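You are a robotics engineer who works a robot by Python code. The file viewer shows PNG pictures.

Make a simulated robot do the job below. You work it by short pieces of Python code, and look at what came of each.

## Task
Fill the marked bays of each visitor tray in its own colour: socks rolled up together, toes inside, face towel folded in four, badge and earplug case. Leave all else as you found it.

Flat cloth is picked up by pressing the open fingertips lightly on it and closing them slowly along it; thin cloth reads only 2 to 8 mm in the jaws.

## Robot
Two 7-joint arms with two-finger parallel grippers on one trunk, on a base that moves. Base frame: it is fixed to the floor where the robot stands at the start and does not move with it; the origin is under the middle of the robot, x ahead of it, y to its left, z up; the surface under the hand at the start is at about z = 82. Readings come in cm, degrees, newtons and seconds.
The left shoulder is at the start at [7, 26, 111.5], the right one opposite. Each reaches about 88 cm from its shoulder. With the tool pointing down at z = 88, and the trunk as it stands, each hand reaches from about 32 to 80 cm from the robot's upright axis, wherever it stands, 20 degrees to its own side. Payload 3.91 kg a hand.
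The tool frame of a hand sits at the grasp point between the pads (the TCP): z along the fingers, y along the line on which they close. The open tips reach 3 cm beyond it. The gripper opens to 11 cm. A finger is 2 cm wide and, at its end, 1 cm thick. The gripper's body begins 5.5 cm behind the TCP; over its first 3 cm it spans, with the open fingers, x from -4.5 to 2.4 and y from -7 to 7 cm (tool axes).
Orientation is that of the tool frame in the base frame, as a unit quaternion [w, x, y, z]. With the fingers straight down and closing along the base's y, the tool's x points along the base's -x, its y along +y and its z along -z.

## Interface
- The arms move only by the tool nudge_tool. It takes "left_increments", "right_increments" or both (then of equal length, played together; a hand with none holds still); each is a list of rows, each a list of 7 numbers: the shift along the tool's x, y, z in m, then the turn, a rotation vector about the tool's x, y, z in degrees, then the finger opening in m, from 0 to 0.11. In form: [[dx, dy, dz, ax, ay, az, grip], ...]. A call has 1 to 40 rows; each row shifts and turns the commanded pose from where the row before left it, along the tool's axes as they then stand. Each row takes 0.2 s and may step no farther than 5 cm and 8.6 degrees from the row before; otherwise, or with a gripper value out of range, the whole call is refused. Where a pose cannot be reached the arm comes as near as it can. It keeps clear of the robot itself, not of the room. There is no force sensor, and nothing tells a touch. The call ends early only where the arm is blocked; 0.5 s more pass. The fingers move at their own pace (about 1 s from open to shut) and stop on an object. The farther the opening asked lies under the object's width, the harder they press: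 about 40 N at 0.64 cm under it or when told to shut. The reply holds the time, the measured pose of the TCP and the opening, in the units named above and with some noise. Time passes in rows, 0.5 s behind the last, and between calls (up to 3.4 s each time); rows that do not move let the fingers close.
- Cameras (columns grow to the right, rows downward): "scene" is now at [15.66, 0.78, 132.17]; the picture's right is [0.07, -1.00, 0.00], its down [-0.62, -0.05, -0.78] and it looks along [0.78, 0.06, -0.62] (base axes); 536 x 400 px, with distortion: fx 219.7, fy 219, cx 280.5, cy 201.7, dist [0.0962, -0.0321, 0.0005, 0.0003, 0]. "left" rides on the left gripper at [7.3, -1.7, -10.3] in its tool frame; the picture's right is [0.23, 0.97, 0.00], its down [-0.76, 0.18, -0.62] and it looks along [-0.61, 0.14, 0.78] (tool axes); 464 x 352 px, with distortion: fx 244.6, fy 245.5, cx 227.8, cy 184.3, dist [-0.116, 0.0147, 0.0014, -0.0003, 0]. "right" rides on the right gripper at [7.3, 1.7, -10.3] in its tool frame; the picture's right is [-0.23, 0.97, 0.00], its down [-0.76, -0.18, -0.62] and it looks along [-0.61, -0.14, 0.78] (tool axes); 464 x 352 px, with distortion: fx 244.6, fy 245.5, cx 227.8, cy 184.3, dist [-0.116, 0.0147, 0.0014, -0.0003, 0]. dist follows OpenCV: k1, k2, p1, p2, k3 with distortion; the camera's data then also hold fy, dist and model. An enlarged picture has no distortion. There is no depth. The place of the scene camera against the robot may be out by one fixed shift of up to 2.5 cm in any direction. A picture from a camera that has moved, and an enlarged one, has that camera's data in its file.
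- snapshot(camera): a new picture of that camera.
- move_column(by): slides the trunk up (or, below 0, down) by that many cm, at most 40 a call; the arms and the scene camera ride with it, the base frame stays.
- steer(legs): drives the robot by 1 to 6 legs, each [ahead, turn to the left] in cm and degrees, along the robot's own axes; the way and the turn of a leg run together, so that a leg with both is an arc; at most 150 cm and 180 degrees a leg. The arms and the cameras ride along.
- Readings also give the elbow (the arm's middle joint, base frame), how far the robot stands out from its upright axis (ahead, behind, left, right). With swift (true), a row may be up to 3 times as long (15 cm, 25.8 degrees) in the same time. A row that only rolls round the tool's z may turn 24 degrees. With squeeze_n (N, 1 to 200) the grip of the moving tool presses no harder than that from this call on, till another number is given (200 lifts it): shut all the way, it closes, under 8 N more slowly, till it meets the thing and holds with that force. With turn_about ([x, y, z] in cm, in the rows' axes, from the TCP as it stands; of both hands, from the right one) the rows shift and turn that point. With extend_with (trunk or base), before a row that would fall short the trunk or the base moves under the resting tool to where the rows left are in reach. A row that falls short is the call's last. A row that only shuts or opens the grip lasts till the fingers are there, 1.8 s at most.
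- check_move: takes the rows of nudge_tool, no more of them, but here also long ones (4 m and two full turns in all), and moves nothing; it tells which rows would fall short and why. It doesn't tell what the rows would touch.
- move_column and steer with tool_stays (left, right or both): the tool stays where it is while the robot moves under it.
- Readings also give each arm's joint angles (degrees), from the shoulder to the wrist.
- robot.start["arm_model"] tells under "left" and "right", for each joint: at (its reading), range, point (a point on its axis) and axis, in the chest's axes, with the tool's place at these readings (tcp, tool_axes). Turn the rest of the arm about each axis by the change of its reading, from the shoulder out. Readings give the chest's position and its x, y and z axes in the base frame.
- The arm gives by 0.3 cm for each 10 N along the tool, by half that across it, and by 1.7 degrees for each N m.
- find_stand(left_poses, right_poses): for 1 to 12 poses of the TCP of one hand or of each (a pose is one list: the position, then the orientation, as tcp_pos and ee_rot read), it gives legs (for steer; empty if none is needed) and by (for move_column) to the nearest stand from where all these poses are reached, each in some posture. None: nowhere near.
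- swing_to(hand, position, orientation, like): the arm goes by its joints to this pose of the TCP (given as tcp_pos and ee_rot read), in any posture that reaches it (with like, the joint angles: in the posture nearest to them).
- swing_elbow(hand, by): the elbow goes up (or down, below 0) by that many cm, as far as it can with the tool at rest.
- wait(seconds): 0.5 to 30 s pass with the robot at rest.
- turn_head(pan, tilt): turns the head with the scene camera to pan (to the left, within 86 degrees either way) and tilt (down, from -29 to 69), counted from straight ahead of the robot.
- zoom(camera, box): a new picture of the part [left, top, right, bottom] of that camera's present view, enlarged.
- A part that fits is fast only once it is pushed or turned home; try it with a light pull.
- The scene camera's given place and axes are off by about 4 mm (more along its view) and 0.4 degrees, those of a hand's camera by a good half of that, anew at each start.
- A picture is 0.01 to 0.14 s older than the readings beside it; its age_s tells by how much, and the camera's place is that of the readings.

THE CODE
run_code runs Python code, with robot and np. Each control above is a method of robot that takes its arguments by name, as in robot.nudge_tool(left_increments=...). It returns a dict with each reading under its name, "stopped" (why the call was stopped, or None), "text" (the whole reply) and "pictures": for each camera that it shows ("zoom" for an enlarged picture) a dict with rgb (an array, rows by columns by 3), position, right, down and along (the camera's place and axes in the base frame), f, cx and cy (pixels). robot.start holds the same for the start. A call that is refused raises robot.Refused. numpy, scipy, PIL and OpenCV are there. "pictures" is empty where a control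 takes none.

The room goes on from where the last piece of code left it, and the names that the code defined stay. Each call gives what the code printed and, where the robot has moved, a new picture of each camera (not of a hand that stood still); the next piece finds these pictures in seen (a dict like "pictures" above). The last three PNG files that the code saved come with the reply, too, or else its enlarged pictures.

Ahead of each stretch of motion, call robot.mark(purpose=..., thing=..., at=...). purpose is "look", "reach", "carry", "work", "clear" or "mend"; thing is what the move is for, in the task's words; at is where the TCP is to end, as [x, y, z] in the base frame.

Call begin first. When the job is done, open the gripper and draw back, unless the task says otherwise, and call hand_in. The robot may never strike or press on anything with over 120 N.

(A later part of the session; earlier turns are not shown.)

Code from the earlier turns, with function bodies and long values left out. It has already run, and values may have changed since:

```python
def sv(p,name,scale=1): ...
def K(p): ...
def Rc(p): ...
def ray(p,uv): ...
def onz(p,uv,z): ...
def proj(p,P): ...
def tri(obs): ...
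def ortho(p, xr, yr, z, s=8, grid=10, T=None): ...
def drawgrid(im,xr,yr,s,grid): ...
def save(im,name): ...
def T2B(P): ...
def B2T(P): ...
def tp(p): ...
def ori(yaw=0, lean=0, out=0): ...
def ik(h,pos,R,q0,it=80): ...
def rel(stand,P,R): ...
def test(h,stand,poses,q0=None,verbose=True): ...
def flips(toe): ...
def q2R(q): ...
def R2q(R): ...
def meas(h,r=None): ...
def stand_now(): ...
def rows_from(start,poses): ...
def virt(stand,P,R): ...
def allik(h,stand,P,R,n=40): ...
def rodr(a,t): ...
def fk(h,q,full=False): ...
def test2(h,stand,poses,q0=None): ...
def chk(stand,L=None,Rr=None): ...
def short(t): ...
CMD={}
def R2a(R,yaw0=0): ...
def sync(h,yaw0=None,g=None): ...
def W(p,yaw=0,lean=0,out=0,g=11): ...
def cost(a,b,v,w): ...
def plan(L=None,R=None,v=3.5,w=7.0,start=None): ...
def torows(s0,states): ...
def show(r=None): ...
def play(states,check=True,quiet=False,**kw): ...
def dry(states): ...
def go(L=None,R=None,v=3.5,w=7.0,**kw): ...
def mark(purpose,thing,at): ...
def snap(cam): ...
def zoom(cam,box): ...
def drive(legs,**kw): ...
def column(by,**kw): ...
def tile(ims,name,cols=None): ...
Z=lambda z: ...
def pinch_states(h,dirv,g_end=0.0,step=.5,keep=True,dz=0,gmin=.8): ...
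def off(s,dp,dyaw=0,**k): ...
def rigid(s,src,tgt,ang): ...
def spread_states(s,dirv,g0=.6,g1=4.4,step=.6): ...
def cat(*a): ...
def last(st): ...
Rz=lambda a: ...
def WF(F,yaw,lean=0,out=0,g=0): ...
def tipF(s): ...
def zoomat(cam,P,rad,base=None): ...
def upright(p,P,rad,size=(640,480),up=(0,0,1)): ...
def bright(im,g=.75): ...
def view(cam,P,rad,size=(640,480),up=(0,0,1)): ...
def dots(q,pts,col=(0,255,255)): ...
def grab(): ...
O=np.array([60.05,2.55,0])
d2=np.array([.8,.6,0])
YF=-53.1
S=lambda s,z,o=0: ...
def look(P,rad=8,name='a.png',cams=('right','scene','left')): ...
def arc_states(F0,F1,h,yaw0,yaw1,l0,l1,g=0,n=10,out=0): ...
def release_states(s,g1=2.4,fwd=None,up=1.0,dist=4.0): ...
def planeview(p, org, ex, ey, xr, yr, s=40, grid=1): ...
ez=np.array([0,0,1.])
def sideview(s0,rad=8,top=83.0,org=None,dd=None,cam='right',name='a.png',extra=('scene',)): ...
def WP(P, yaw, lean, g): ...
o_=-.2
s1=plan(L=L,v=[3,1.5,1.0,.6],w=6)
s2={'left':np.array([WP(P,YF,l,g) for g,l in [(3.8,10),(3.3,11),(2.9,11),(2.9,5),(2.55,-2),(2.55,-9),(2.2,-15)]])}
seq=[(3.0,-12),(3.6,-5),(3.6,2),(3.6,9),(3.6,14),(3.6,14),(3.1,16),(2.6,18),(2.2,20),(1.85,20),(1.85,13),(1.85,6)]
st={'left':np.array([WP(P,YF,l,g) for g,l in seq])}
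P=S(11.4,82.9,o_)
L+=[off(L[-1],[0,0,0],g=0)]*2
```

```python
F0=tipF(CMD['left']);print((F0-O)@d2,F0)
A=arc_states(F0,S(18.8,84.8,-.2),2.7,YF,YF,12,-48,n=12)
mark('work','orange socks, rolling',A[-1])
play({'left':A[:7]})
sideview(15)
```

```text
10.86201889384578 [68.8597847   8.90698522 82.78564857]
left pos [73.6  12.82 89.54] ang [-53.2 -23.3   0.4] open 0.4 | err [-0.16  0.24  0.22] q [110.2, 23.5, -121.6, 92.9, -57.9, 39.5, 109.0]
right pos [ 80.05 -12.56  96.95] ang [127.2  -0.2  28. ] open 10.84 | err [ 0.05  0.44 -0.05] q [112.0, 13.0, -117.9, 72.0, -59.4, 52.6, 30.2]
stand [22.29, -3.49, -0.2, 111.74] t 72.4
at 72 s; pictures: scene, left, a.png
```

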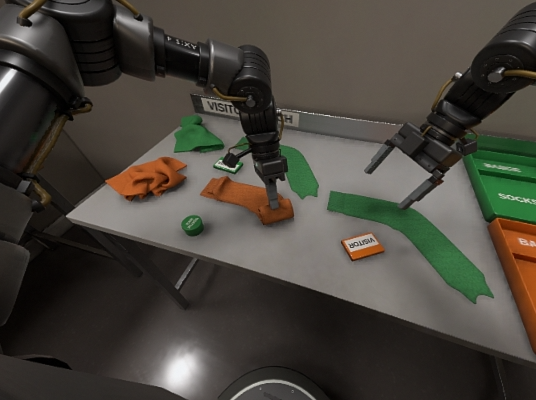

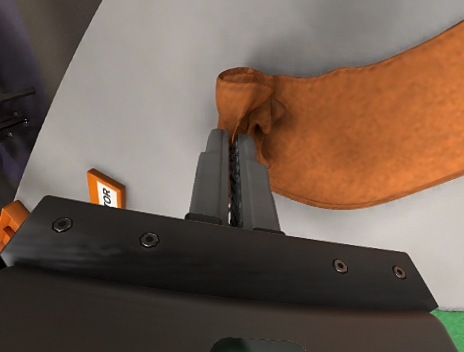

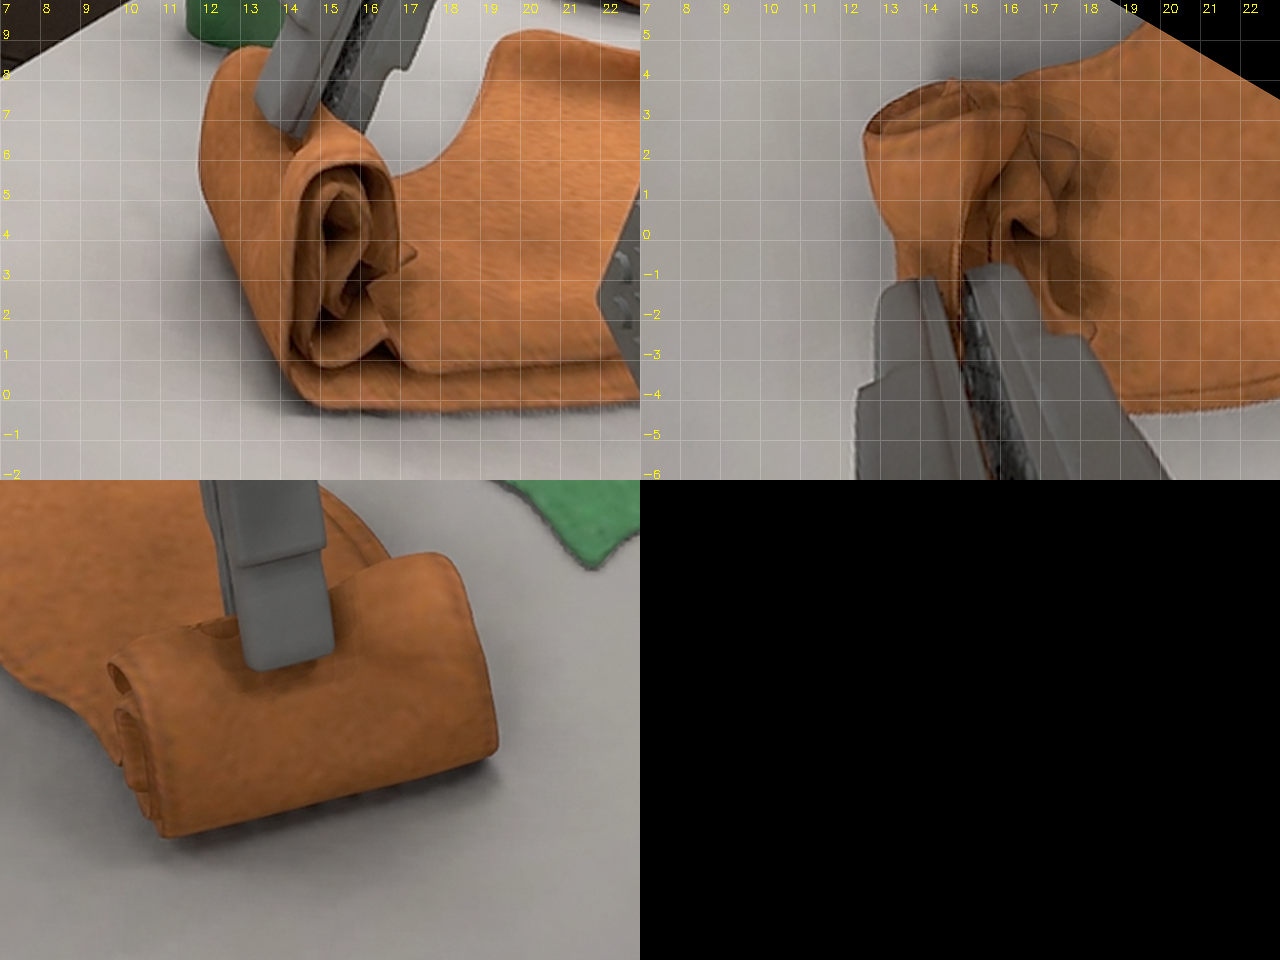

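```python
s1=plan(L=[WF(S(17.6,86.0,-.2),YF,-37),WF(S(18.9,84.2,-.2),YF,-49)],v=1.1,w=6)
mark('work','orange socks, rolling',s1['left'][-1])
play(s1,quiet=True)
sideview(17,name='a.png')
a=release_states(CMD['left'],1.8)
b=off(a,d2*2.8+Z(1.4));c=WF(S(18,89),YF,0,0,4.5)
s1={'left':np.array([off(CMD['left'],(a[:3]-CMD['left'][:3])*.5,g=1.2),a,a])}
s2=plan(L=[b,c],v=[1.5,3],start=last(s1))
mark('clear','orange socks, rolling',c)
play(cat(s1,s2))
sideview(18,name='b.png')
```

```text
left pos [74.25 13.46 92.04] ang [-52.8   0.3   0.5] open 4.5 | err [-0.2   0.11  0.04] q [118.3, 20.1, -122.1, 105.3, -61.9, 19.6, 120.2]
right pos [ 80.03 -12.58  96.95] ang [127.2  -0.2  28. ] open 10.84 | err [ 0.03  0.42 -0.05] q [112.0, 13.0, -117.9, 72.0, -59.5, 52.7, 30.2]
stand [22.28, -3.5, -0.2, 111.69] t 78.5
at 78 s; pictures: scene, left, a.png, b.png
```

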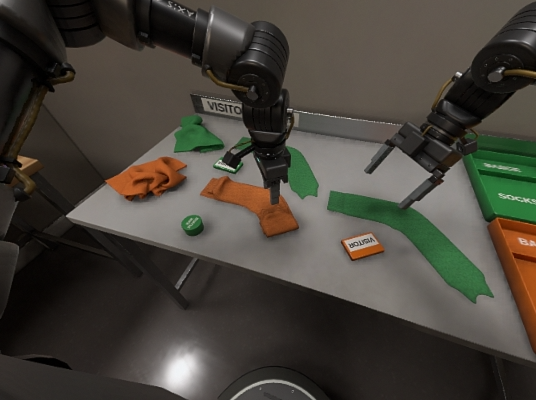

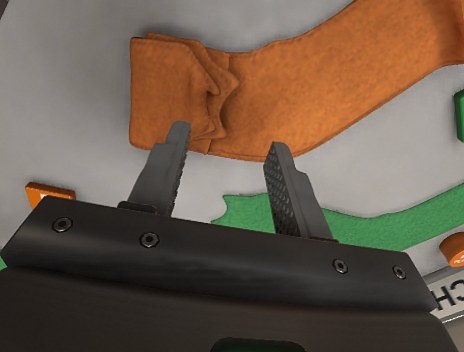

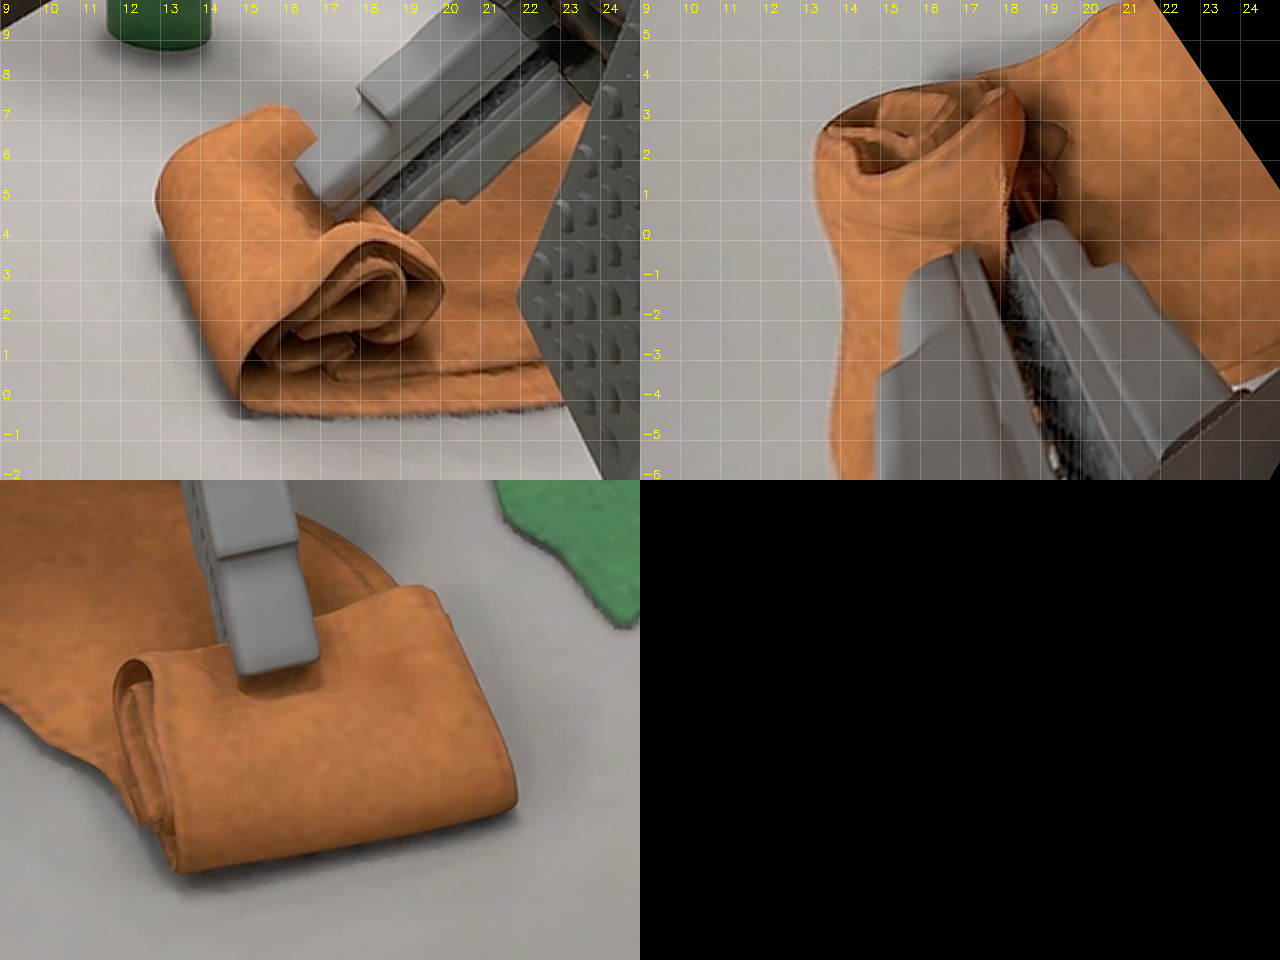

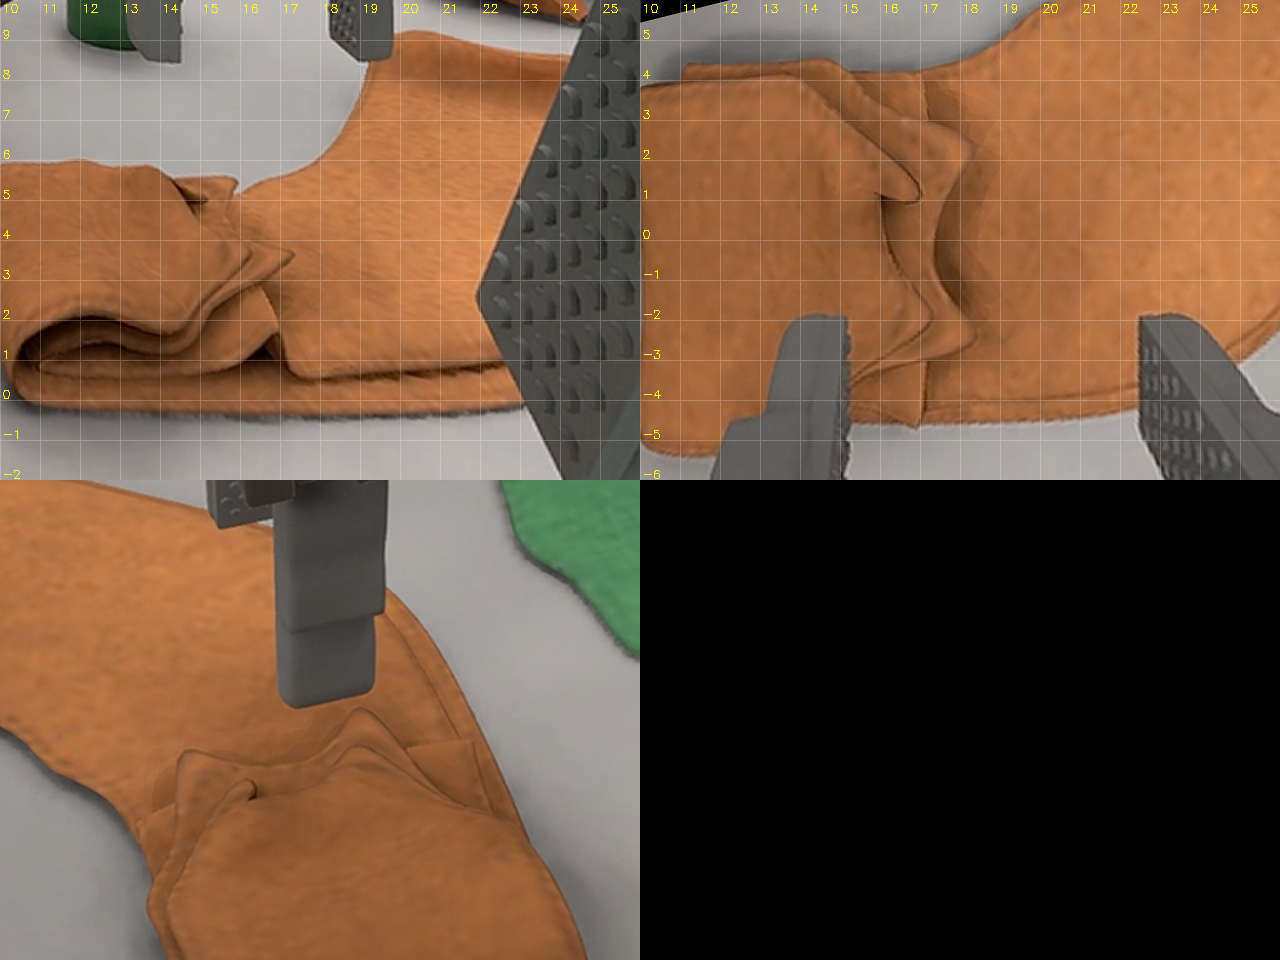

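```python
def pinch_fold(Sf,s_nose,s_pin,yaw,hpin=.9,back=.7,hover=3.0):
    g0=s_pin-s_nose+back
    l0=np.degrees(np.arcsin((hpin+.2-.1)/(g0+1)))
    P=Sf(s_pin,82+hpin)
    s1=plan(L=[WP(P+Z(hover),yaw,l0,g0),WP(P,yaw,l0,g0)],v=[2.5,1.0])
    seq=[]
    for g in np.linspace(g0,1.1,int(np.ceil((g0-1.1)/.45))+1):
        l=min(18,np.degrees(np.arcsin(min(1,(hpin+.1)/(g+1)))))
        seq.append(WP(P,yaw,l,g))
    seq+=[off(seq[-1],[0,0,0],g=0)]*2
    return cat(s1,{'left':np.array(seq)})
st=pinch_fold(lambda s,z:S(s,z,-.2),10.0,13.3,YF)
dry(st);mark('mend','orange socks, rolling',st['left'][-1])
play(st)
sideview(15)
```

```text
19 rows every row is in reach
left pos [69.47  9.48 85.79] ang [-52.8  18.2   0.1] open 0.55 | err [-0.18 -0.02  0.21] q [113.6, 5.2, -123.7, 119.4, -67.0, -3.7, 146.3]
right pos [ 80.05 -12.59  96.95] ang [127.1  -0.3  27.9] open 10.84 | err [ 0.05  0.41 -0.05] q [112.0, 13.0, -117.9, 72.0, -59.5, 52.7, 30.2]
stand [22.37, -3.44, -0.2, 111.57] t 83.5
at 84 s; pictures: scene, left, a.png
```

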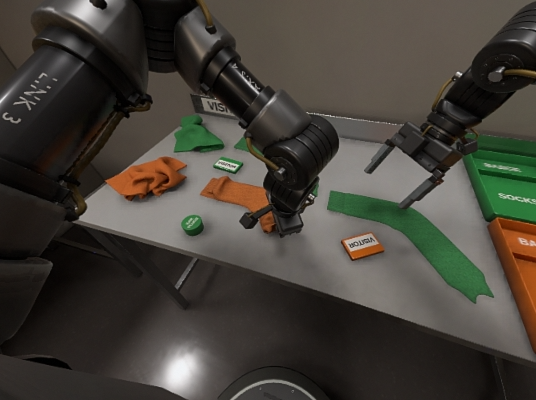

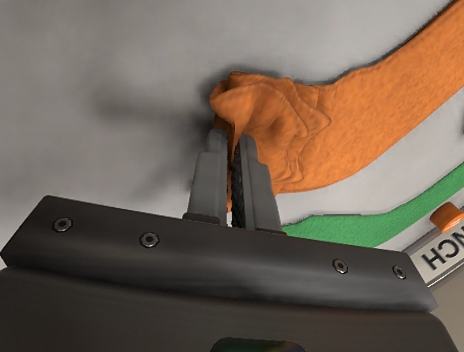

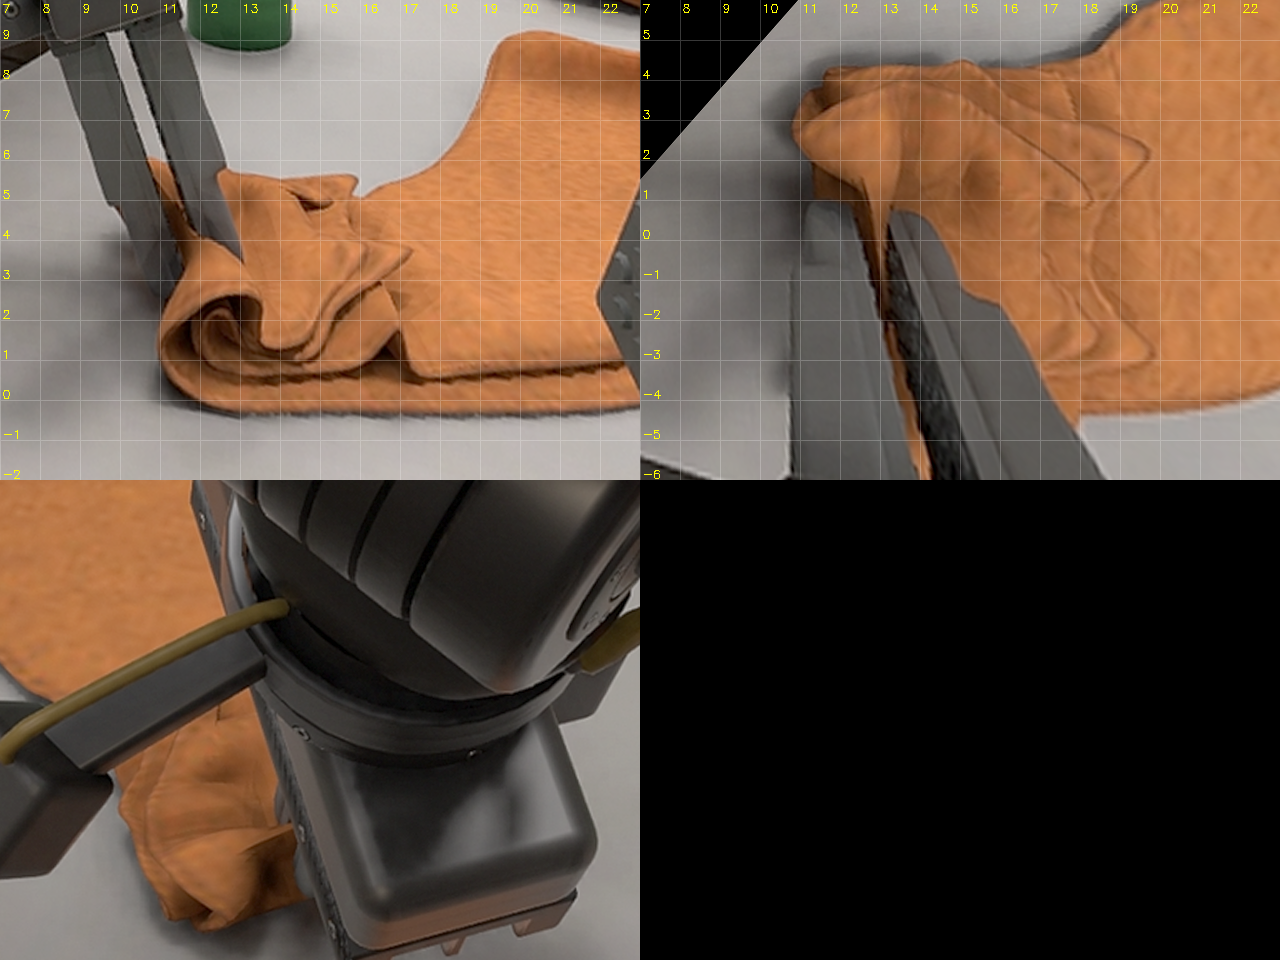

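```python
F0=tipF(CMD['left']);print((F0-O)@d2,F0)
H2=S(17,0,-.1);dA=Rz(20)@d2;YA=YF+20
L=[WF(S(13.6,85.3,-.2),YF,8),WF(S(16.0,87.4,-.1),YF+5,-12),WF(H2+2.2*dA+Z(86.6),YF+14,-32),WF(H2+3.9*dA+Z(84.2),YA,-48)]
st=plan(L=L,v=1.3,w=7);dry(st)
mark('work','orange socks, rolling',L[-1])
play(st)
sideview(19)
```

```text
12.776918988230605 [70.39170008 10.05593154 82.73004065]
14 rows every row is in reach
left pos [77.09 17.89 86.32] ang [-32.9 -48.1  -0. ] open 0.51 | err [0.03 0.09 0.11] q [97.9, 32.2, -120.5, 73.3, -52.1, 60.6, 109.0]
right pos [ 80.04 -12.6   96.96] ang [127.1  -0.3  27.9] open 10.84 | err [ 0.04  0.4  -0.04] q [112.0, 13.0, -117.9, 72.0, -59.5, 52.6, 30.2]
stand [22.36, -3.44, -0.2, 111.62] t 86.9
at 87 s; pictures: scene, left, a.png
```

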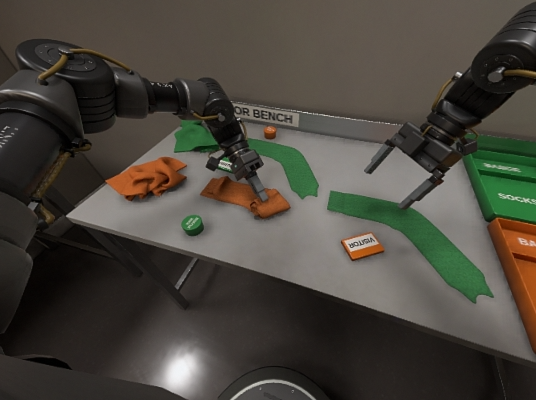

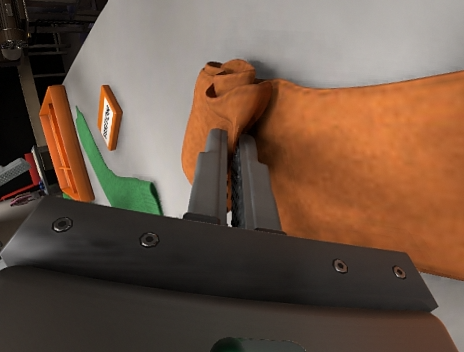

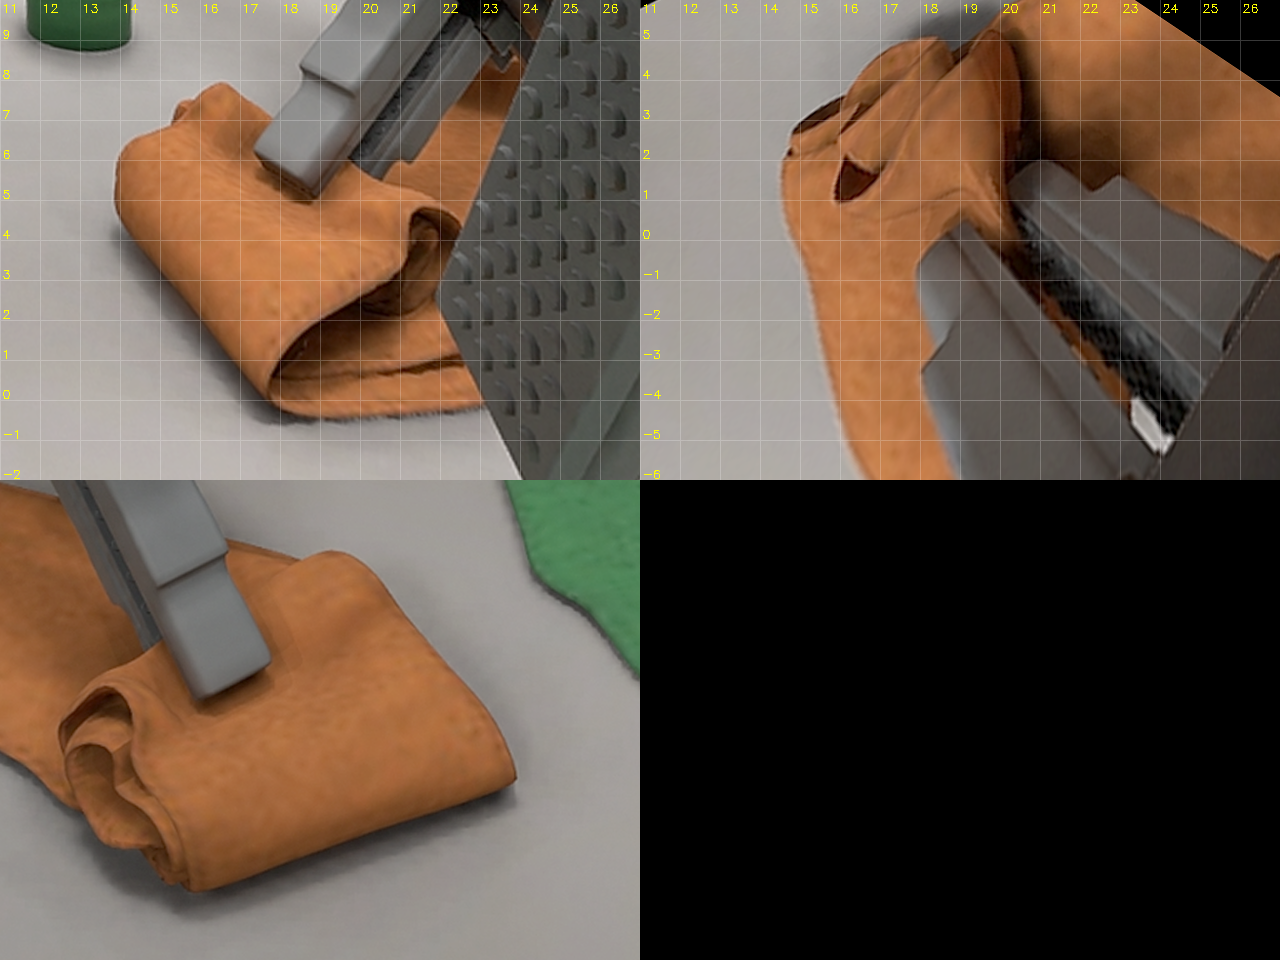

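```python
def WQ(Q,yaw,lean,g):
    y=ori(yaw,lean)[:,1]
    return WF(np.array(Q,float)+y*g/2,yaw,lean,0,g)
Q=H2+3.7*dA
seq=[(1.0,-41,84.35),(1.5,-34,84.25),(2.0,-27,84.15),(2.5,-20,84.0),(3.0,-13,83.8),(3.5,-7,83.5),(3.5,-3,83.2)]
st={'left':np.array([WQ(Q+Z(z),YA,l,g) for g,l,z in seq])}
mark('work','orange socks, rolling',st['left'][-1])
play(st)
sideview(19)
```

```text
left pos [76.62 17.43 86.35] ang [-32.9  -3.   -0.3] open 3.52 | err [-0.15  0.06  0.25] q [109.7, 24.8, -122.6, 98.0, -62.0, 16.8, 129.2]
right pos [ 80.01 -12.62  96.97] ang [127.1  -0.3  27.9] open 10.84 | err [ 0.01  0.38 -0.03] q [112.0, 13.0, -117.9, 72.0, -59.5, 52.6, 30.2]
stand [22.32, -3.41, -0.2, 111.49] t 88.7
at 89 s; pictures: scene, left, a.png
```

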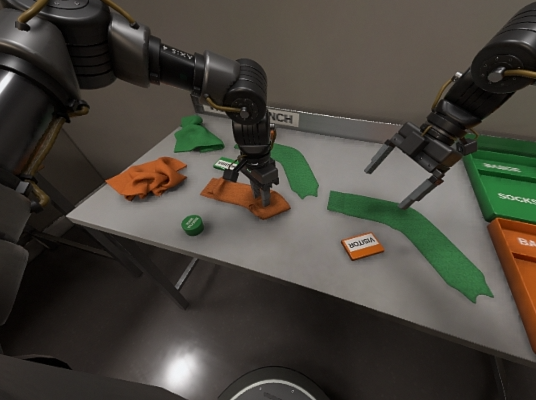

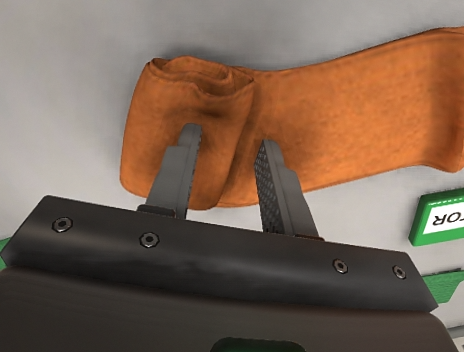

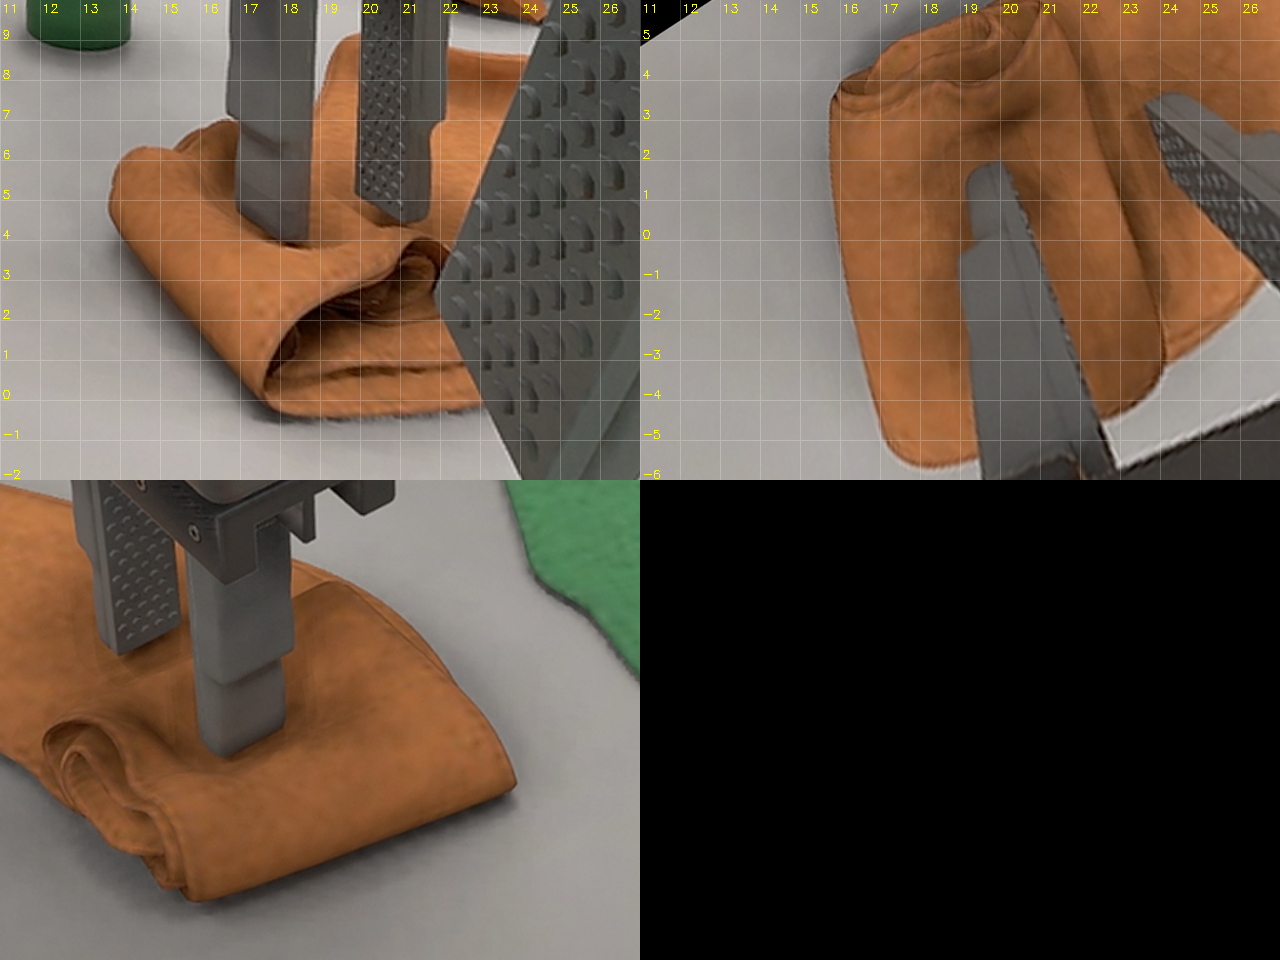

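```python
st=plan(L=[WQ(Q+Z(85.3),YA,8,3.5)],v=.8)
mark('work','orange socks, rolling',st['left'][-1])
play(st)
sideview(19)
```

```text
left pos [76.41 16.97 88.78] ang [-32.9   7.9  -0.1] open 3.52 | err [-0.04  0.1   0.27] q [114.4, 19.7, -124.1, 103.0, -66.5, 11.5, 136.7]
right pos [ 80.04 -12.58  96.96] ang [127.1  -0.3  27.9] open 10.84 | err [ 0.04  0.42 -0.04] q [112.1, 13.0, -117.9, 71.9, -59.5, 52.8, 30.2]
stand [22.36, -3.55, -0.2, 111.47] t 90.9
at 91 s; pictures: scene, left, a.png
```

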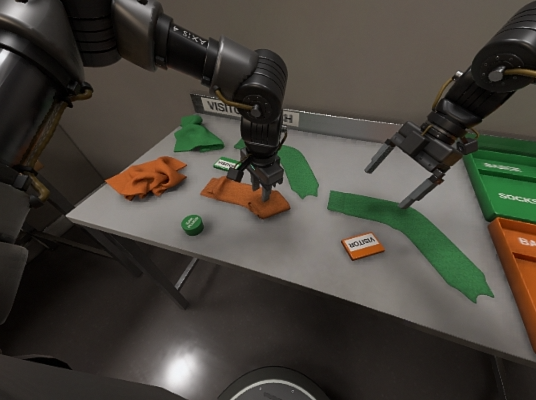

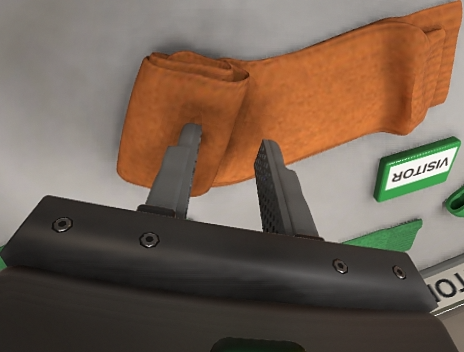

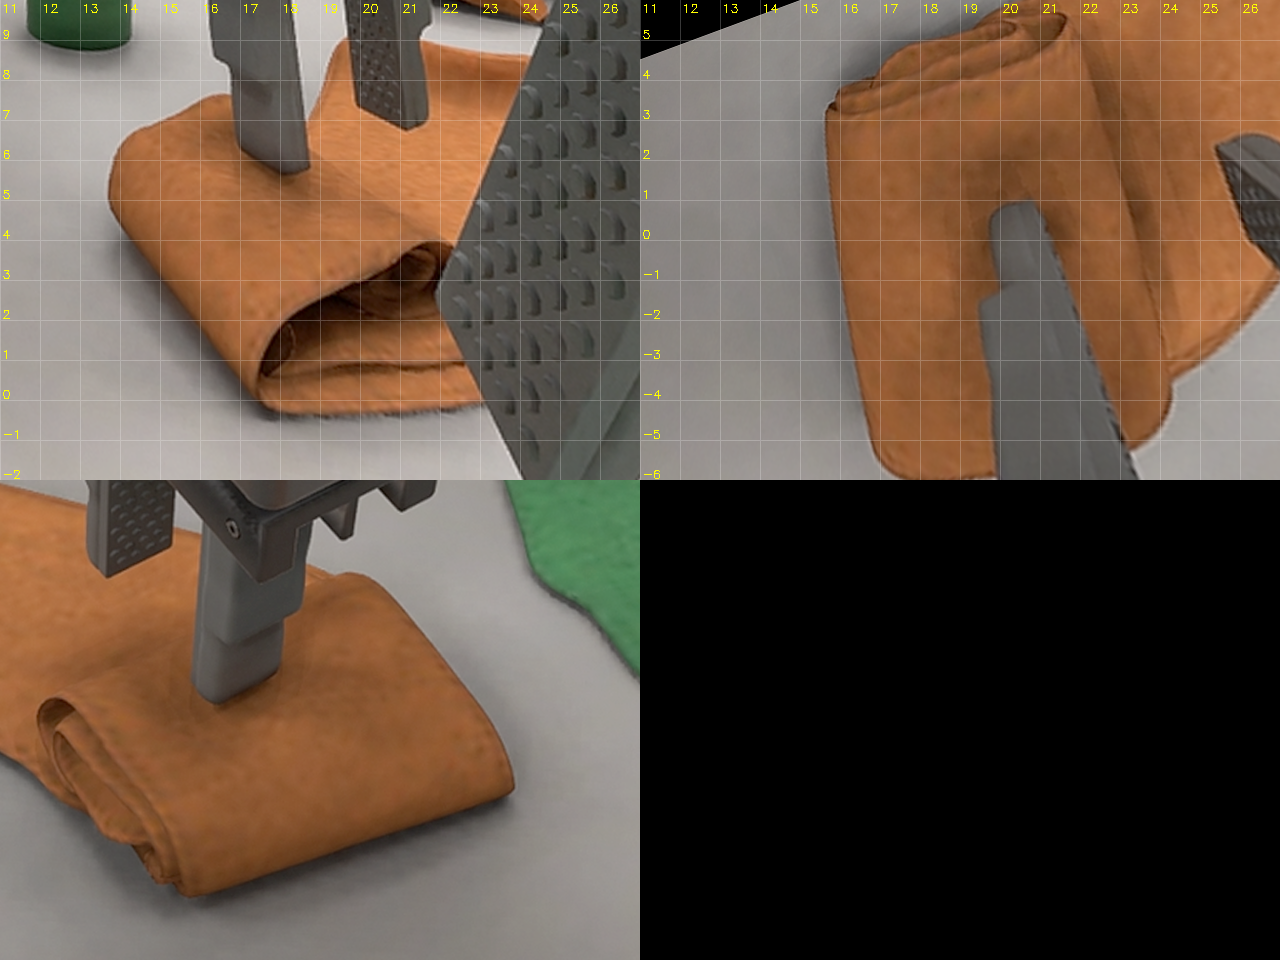

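```python
def line(org,ang):
    org=np.array([org[0],org[1],0.]);dd=np.array([np.cos(np.radians(ang)),np.sin(np.radians(ang)),0])
    return lambda s,z:org+dd*s+Z(z)
N3=S(16.35,0,0.1);Lf=line(N3,48)
pre=plan(L=[WP(Lf(4.2,86.3),-40,14,4.0)],v=1.5)
save_cmd=dict(CMD);CMD['left']=pre['left'][-1]
st=pinch_fold(Lf,0,3.4,-42,hpin=1.25,hover=2.4)
CMD.update(save_cmd)
st=cat({'left':pre['left'][:-1]},st)
dry(st);mark('work','orange socks, rolling',st['left'][-1])
play(st)
sideview(19)
```

```text
19 rows every row is in reach
left pos [74.15 14.04 86.16] ang [-41.7  18.2   0.1] open 0.92 | err [-0.22  0.15  0.23] q [112.7, 10.9, -125.5, 110.3, -68.7, 0.0, 142.9]
right pos [ 80.03 -12.57  96.98] ang [127.1  -0.3  27.9] open 10.84 | err [ 0.03  0.43 -0.02] q [112.1, 13.0, -117.9, 71.9, -59.5, 52.8, 30.2]
stand [22.33, -3.57, -0.2, 111.48] t 95.1
at 95 s; pictures: scene, left, a.png
```

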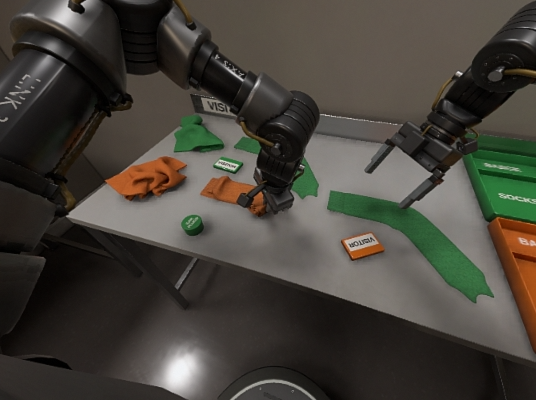

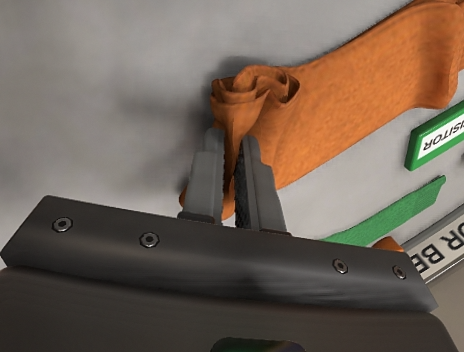

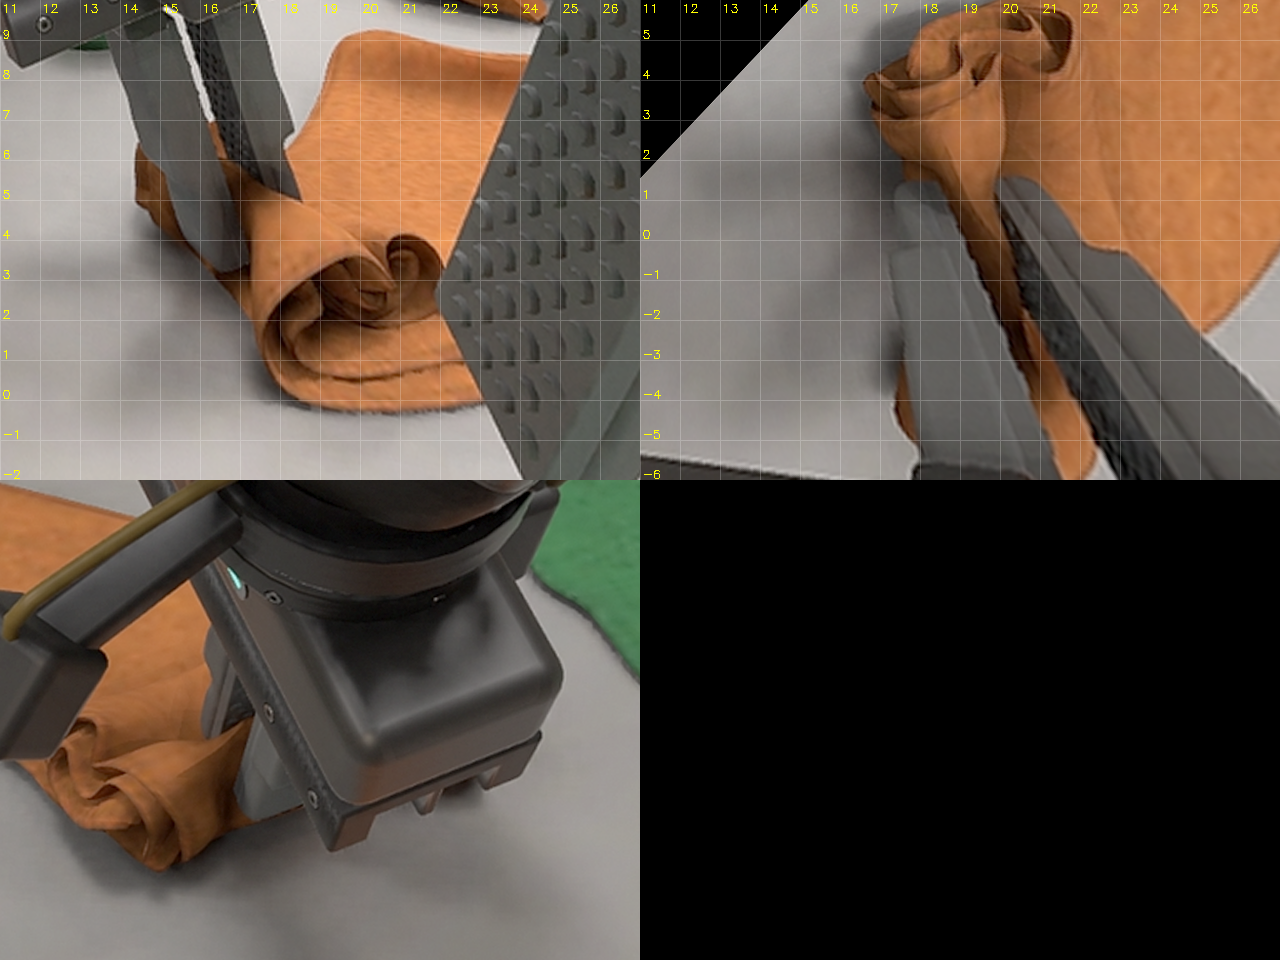

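```python
F0=tipF(CMD['left']);print(F0)
L=[WF([75.5,15.2,85.0],-38,8),WF([76.9,17.3,87.2],-24,-10),WF([77.8,19.7,86.8],-8,-30),WF([78.1,21.5,85.0],3,-47)]
st=plan(L=L,v=1.3,w=7.5);dry(st)
mark('work','orange socks, rolling',L[-1])
play(st)
def legview(v0,u0=78.2,rad=8,top=84.5,name='a.png',cams=('scene','left')):
    P=np.array([u0,v0,84.]);ims=[]
    for c in cams:
        a=view(c,P,rad*1.3,(832,624))
        ims.append(planeview(a,[u0-4.25,0,82],[0,1,0],ez,(v0-rad,v0+rad),(-2,-2+1.5*rad),320/rad) if c=='scene' else planeview(a,[u0,0,top],[0,1,0],[-1,0,0],(v0-rad,v0+rad),(-rad*.75,rad*.75),320/rad))
    ims.append(view('right',P,rad)['rgb']);ims.append(view('scene',P,rad*1.5)['rgb'])
    tile(ims,name,2)
legview(22)
```

```text
[74.9950345  14.57796741 83.08004065]
14 rows every row is in reach
left pos [77.86 23.77 87.19] ang [  2.8 -47.   -0.1] open 0.83 | err [-0.13  0.07  0.14] q [93.9, 55.0, -107.9, 93.0, -39.6, 34.7, 142.9]
right pos [ 80.04 -12.55  96.98] ang [127.1  -0.3  27.9] open 10.84 | err [ 0.04  0.45 -0.02] q [112.0, 13.0, -117.9, 71.9, -59.5, 52.7, 30.2]
stand [22.41, -3.48, -0.2, 111.59] t 98.4
at 99 s; pictures: scene, left, a.png
```

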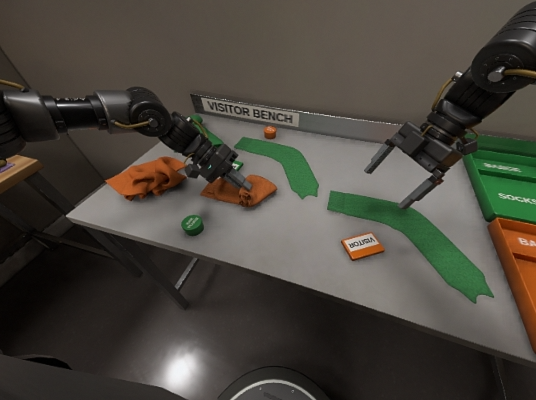

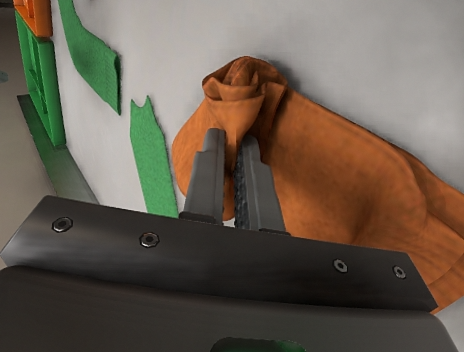

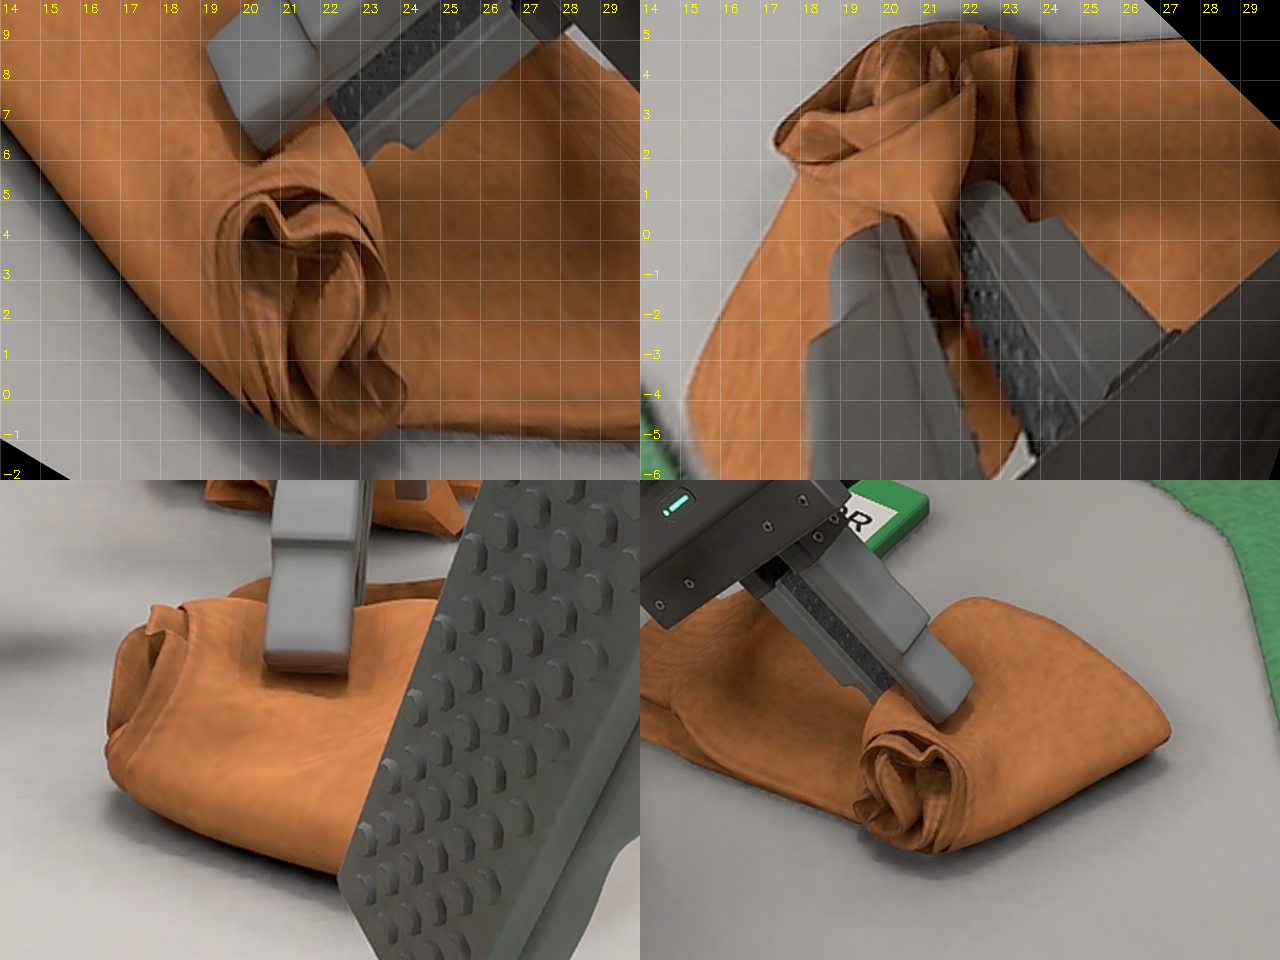

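```python
s1=plan(L=[WF([78.2,23.6,84.7],-2,-49)],v=.8)
def pinned_release(Q,yaw,z0,zpin,g0=.9,gend=3.7):
    gs=np.linspace(g0+.5,gend,6);ls=[-42,-34,-27,-20,-13,-6];zs=np.linspace(z0,zpin,7)[1:]
    zs=np.maximum(zs,82.85+(gs+1)*np.sin(np.radians(np.abs(ls))))
    seq=[WQ(np.array([Q[0],Q[1],z]),yaw,l,g) for g,l,z in zip(gs,ls,zs)]
    seq.append(WQ(np.array([Q[0],Q[1],zpin]),yaw,-2,gend))
    return {'left':np.array(seq)}
s2=pinned_release([78.2,23.3],-2,85.0,83.9)
mark('work','orange socks, rolling',s2['left'][-1])
play(cat(s1,s2))
legview(22)
```

```text
left pos [78.01 25.46 86.94] ang [-1.7 -2.1  0. ] open 3.75 | err [-0.25  0.21  0.11] q [110.0, 34.1, -122.3, 95.6, -65.8, 15.5, 148.6]
right pos [ 80.03 -12.54  96.99] ang [127.1  -0.3  27.9] open 10.84 | err [ 0.03  0.46 -0.01] q [112.1, 13.0, -117.9, 71.9, -59.5, 52.7, 30.2]
stand [22.39, -3.49, -0.2, 111.56] t 101.8
at 102 s; pictures: scene, left, a.png
```

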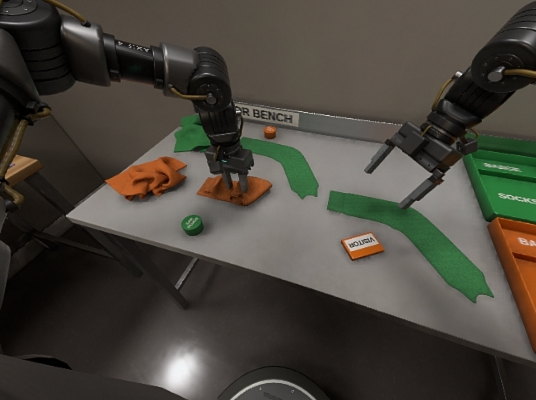

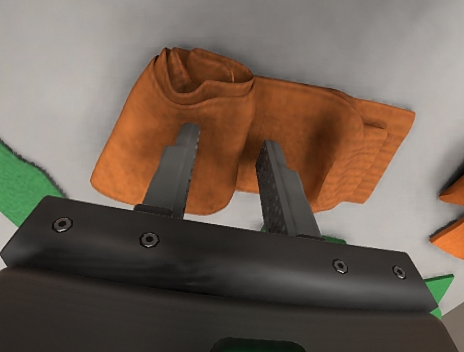

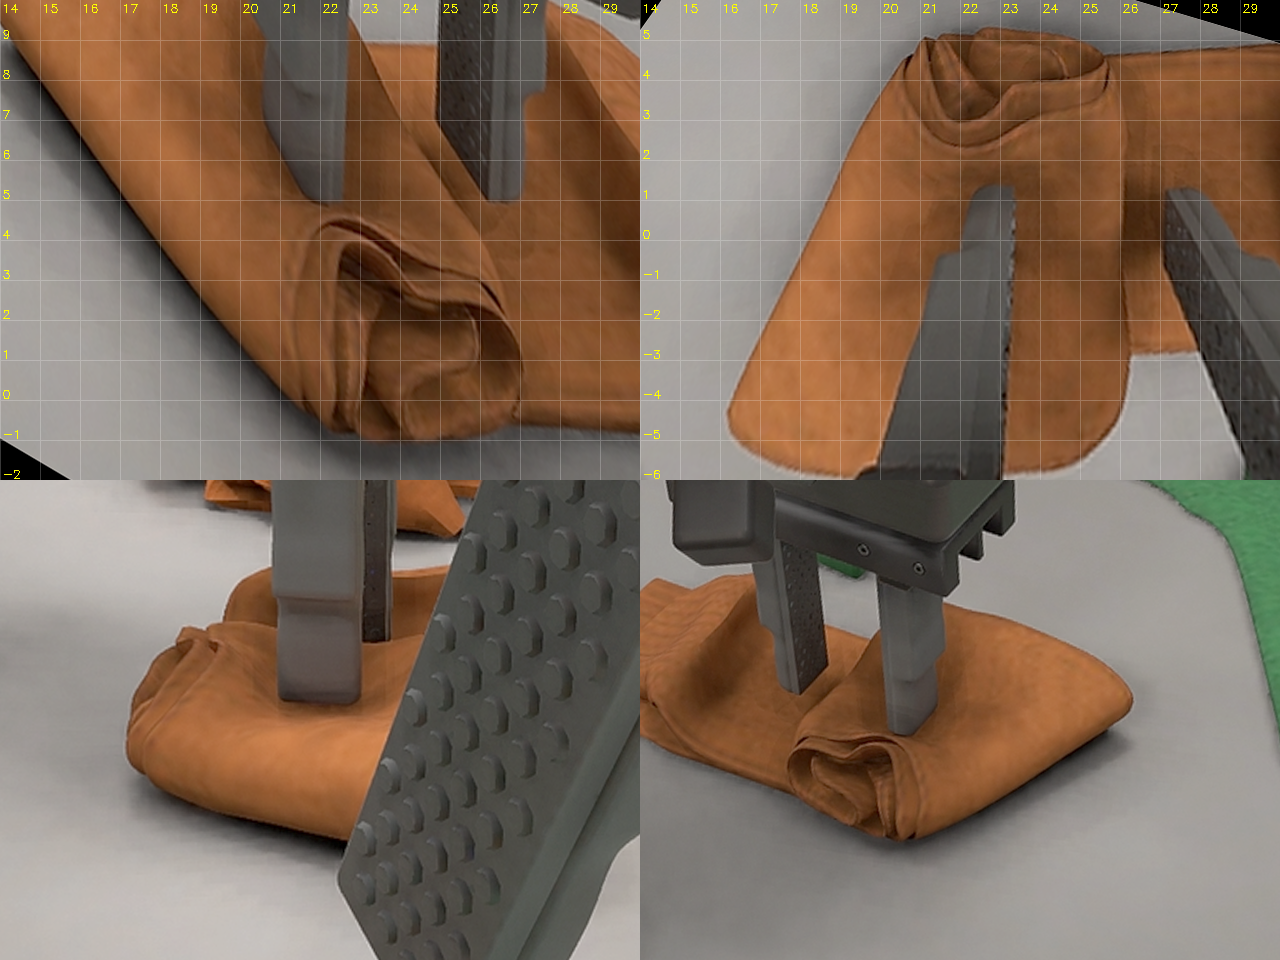

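```python
def chain(*fs):
    # each f() plans from CMD; returns the joined states, CMD left as it was
    keep=dict(CMD);out=[]
    for f in fs:
        st=f();out.append(st)
        for h in st: CMD[h]=st[h][-1]
    CMD.update(keep);return cat(*out)
Lf=line([77.6,18.9],75)
st=chain(lambda:plan(L=[WQ([78.1,23.0,86.2],-4,8,3.8),WP(Lf(4.6,87.2),-13,16,4.3)],v=1.5),
         lambda:pinch_fold(Lf,0,3.6,-15,hpin=1.5,hover=2.6))
dry(st);mark('work','orange socks, rolling',st['left'][-1])
play(st)
legview(24)
```

```text
24 rows every row is in reach
left pos [78.03 20.94 86.37] ang [-15.1  18.1  -0.1] open 0.66 | err [-0.12 -0.04  0.19] q [110.2, 16.8, -126.0, 96.6, -74.5, 7.3, 150.0]
right pos [ 80.03 -12.59  96.98] ang [127.1  -0.3  27.9] open 10.84 | err [ 0.03  0.41 -0.02] q [112.1, 12.9, -117.9, 71.9, -59.6, 52.8, 30.2]
stand [22.36, -3.5, -0.2, 111.44] t 106.9
at 107 s; pictures: scene, left, a.png
```

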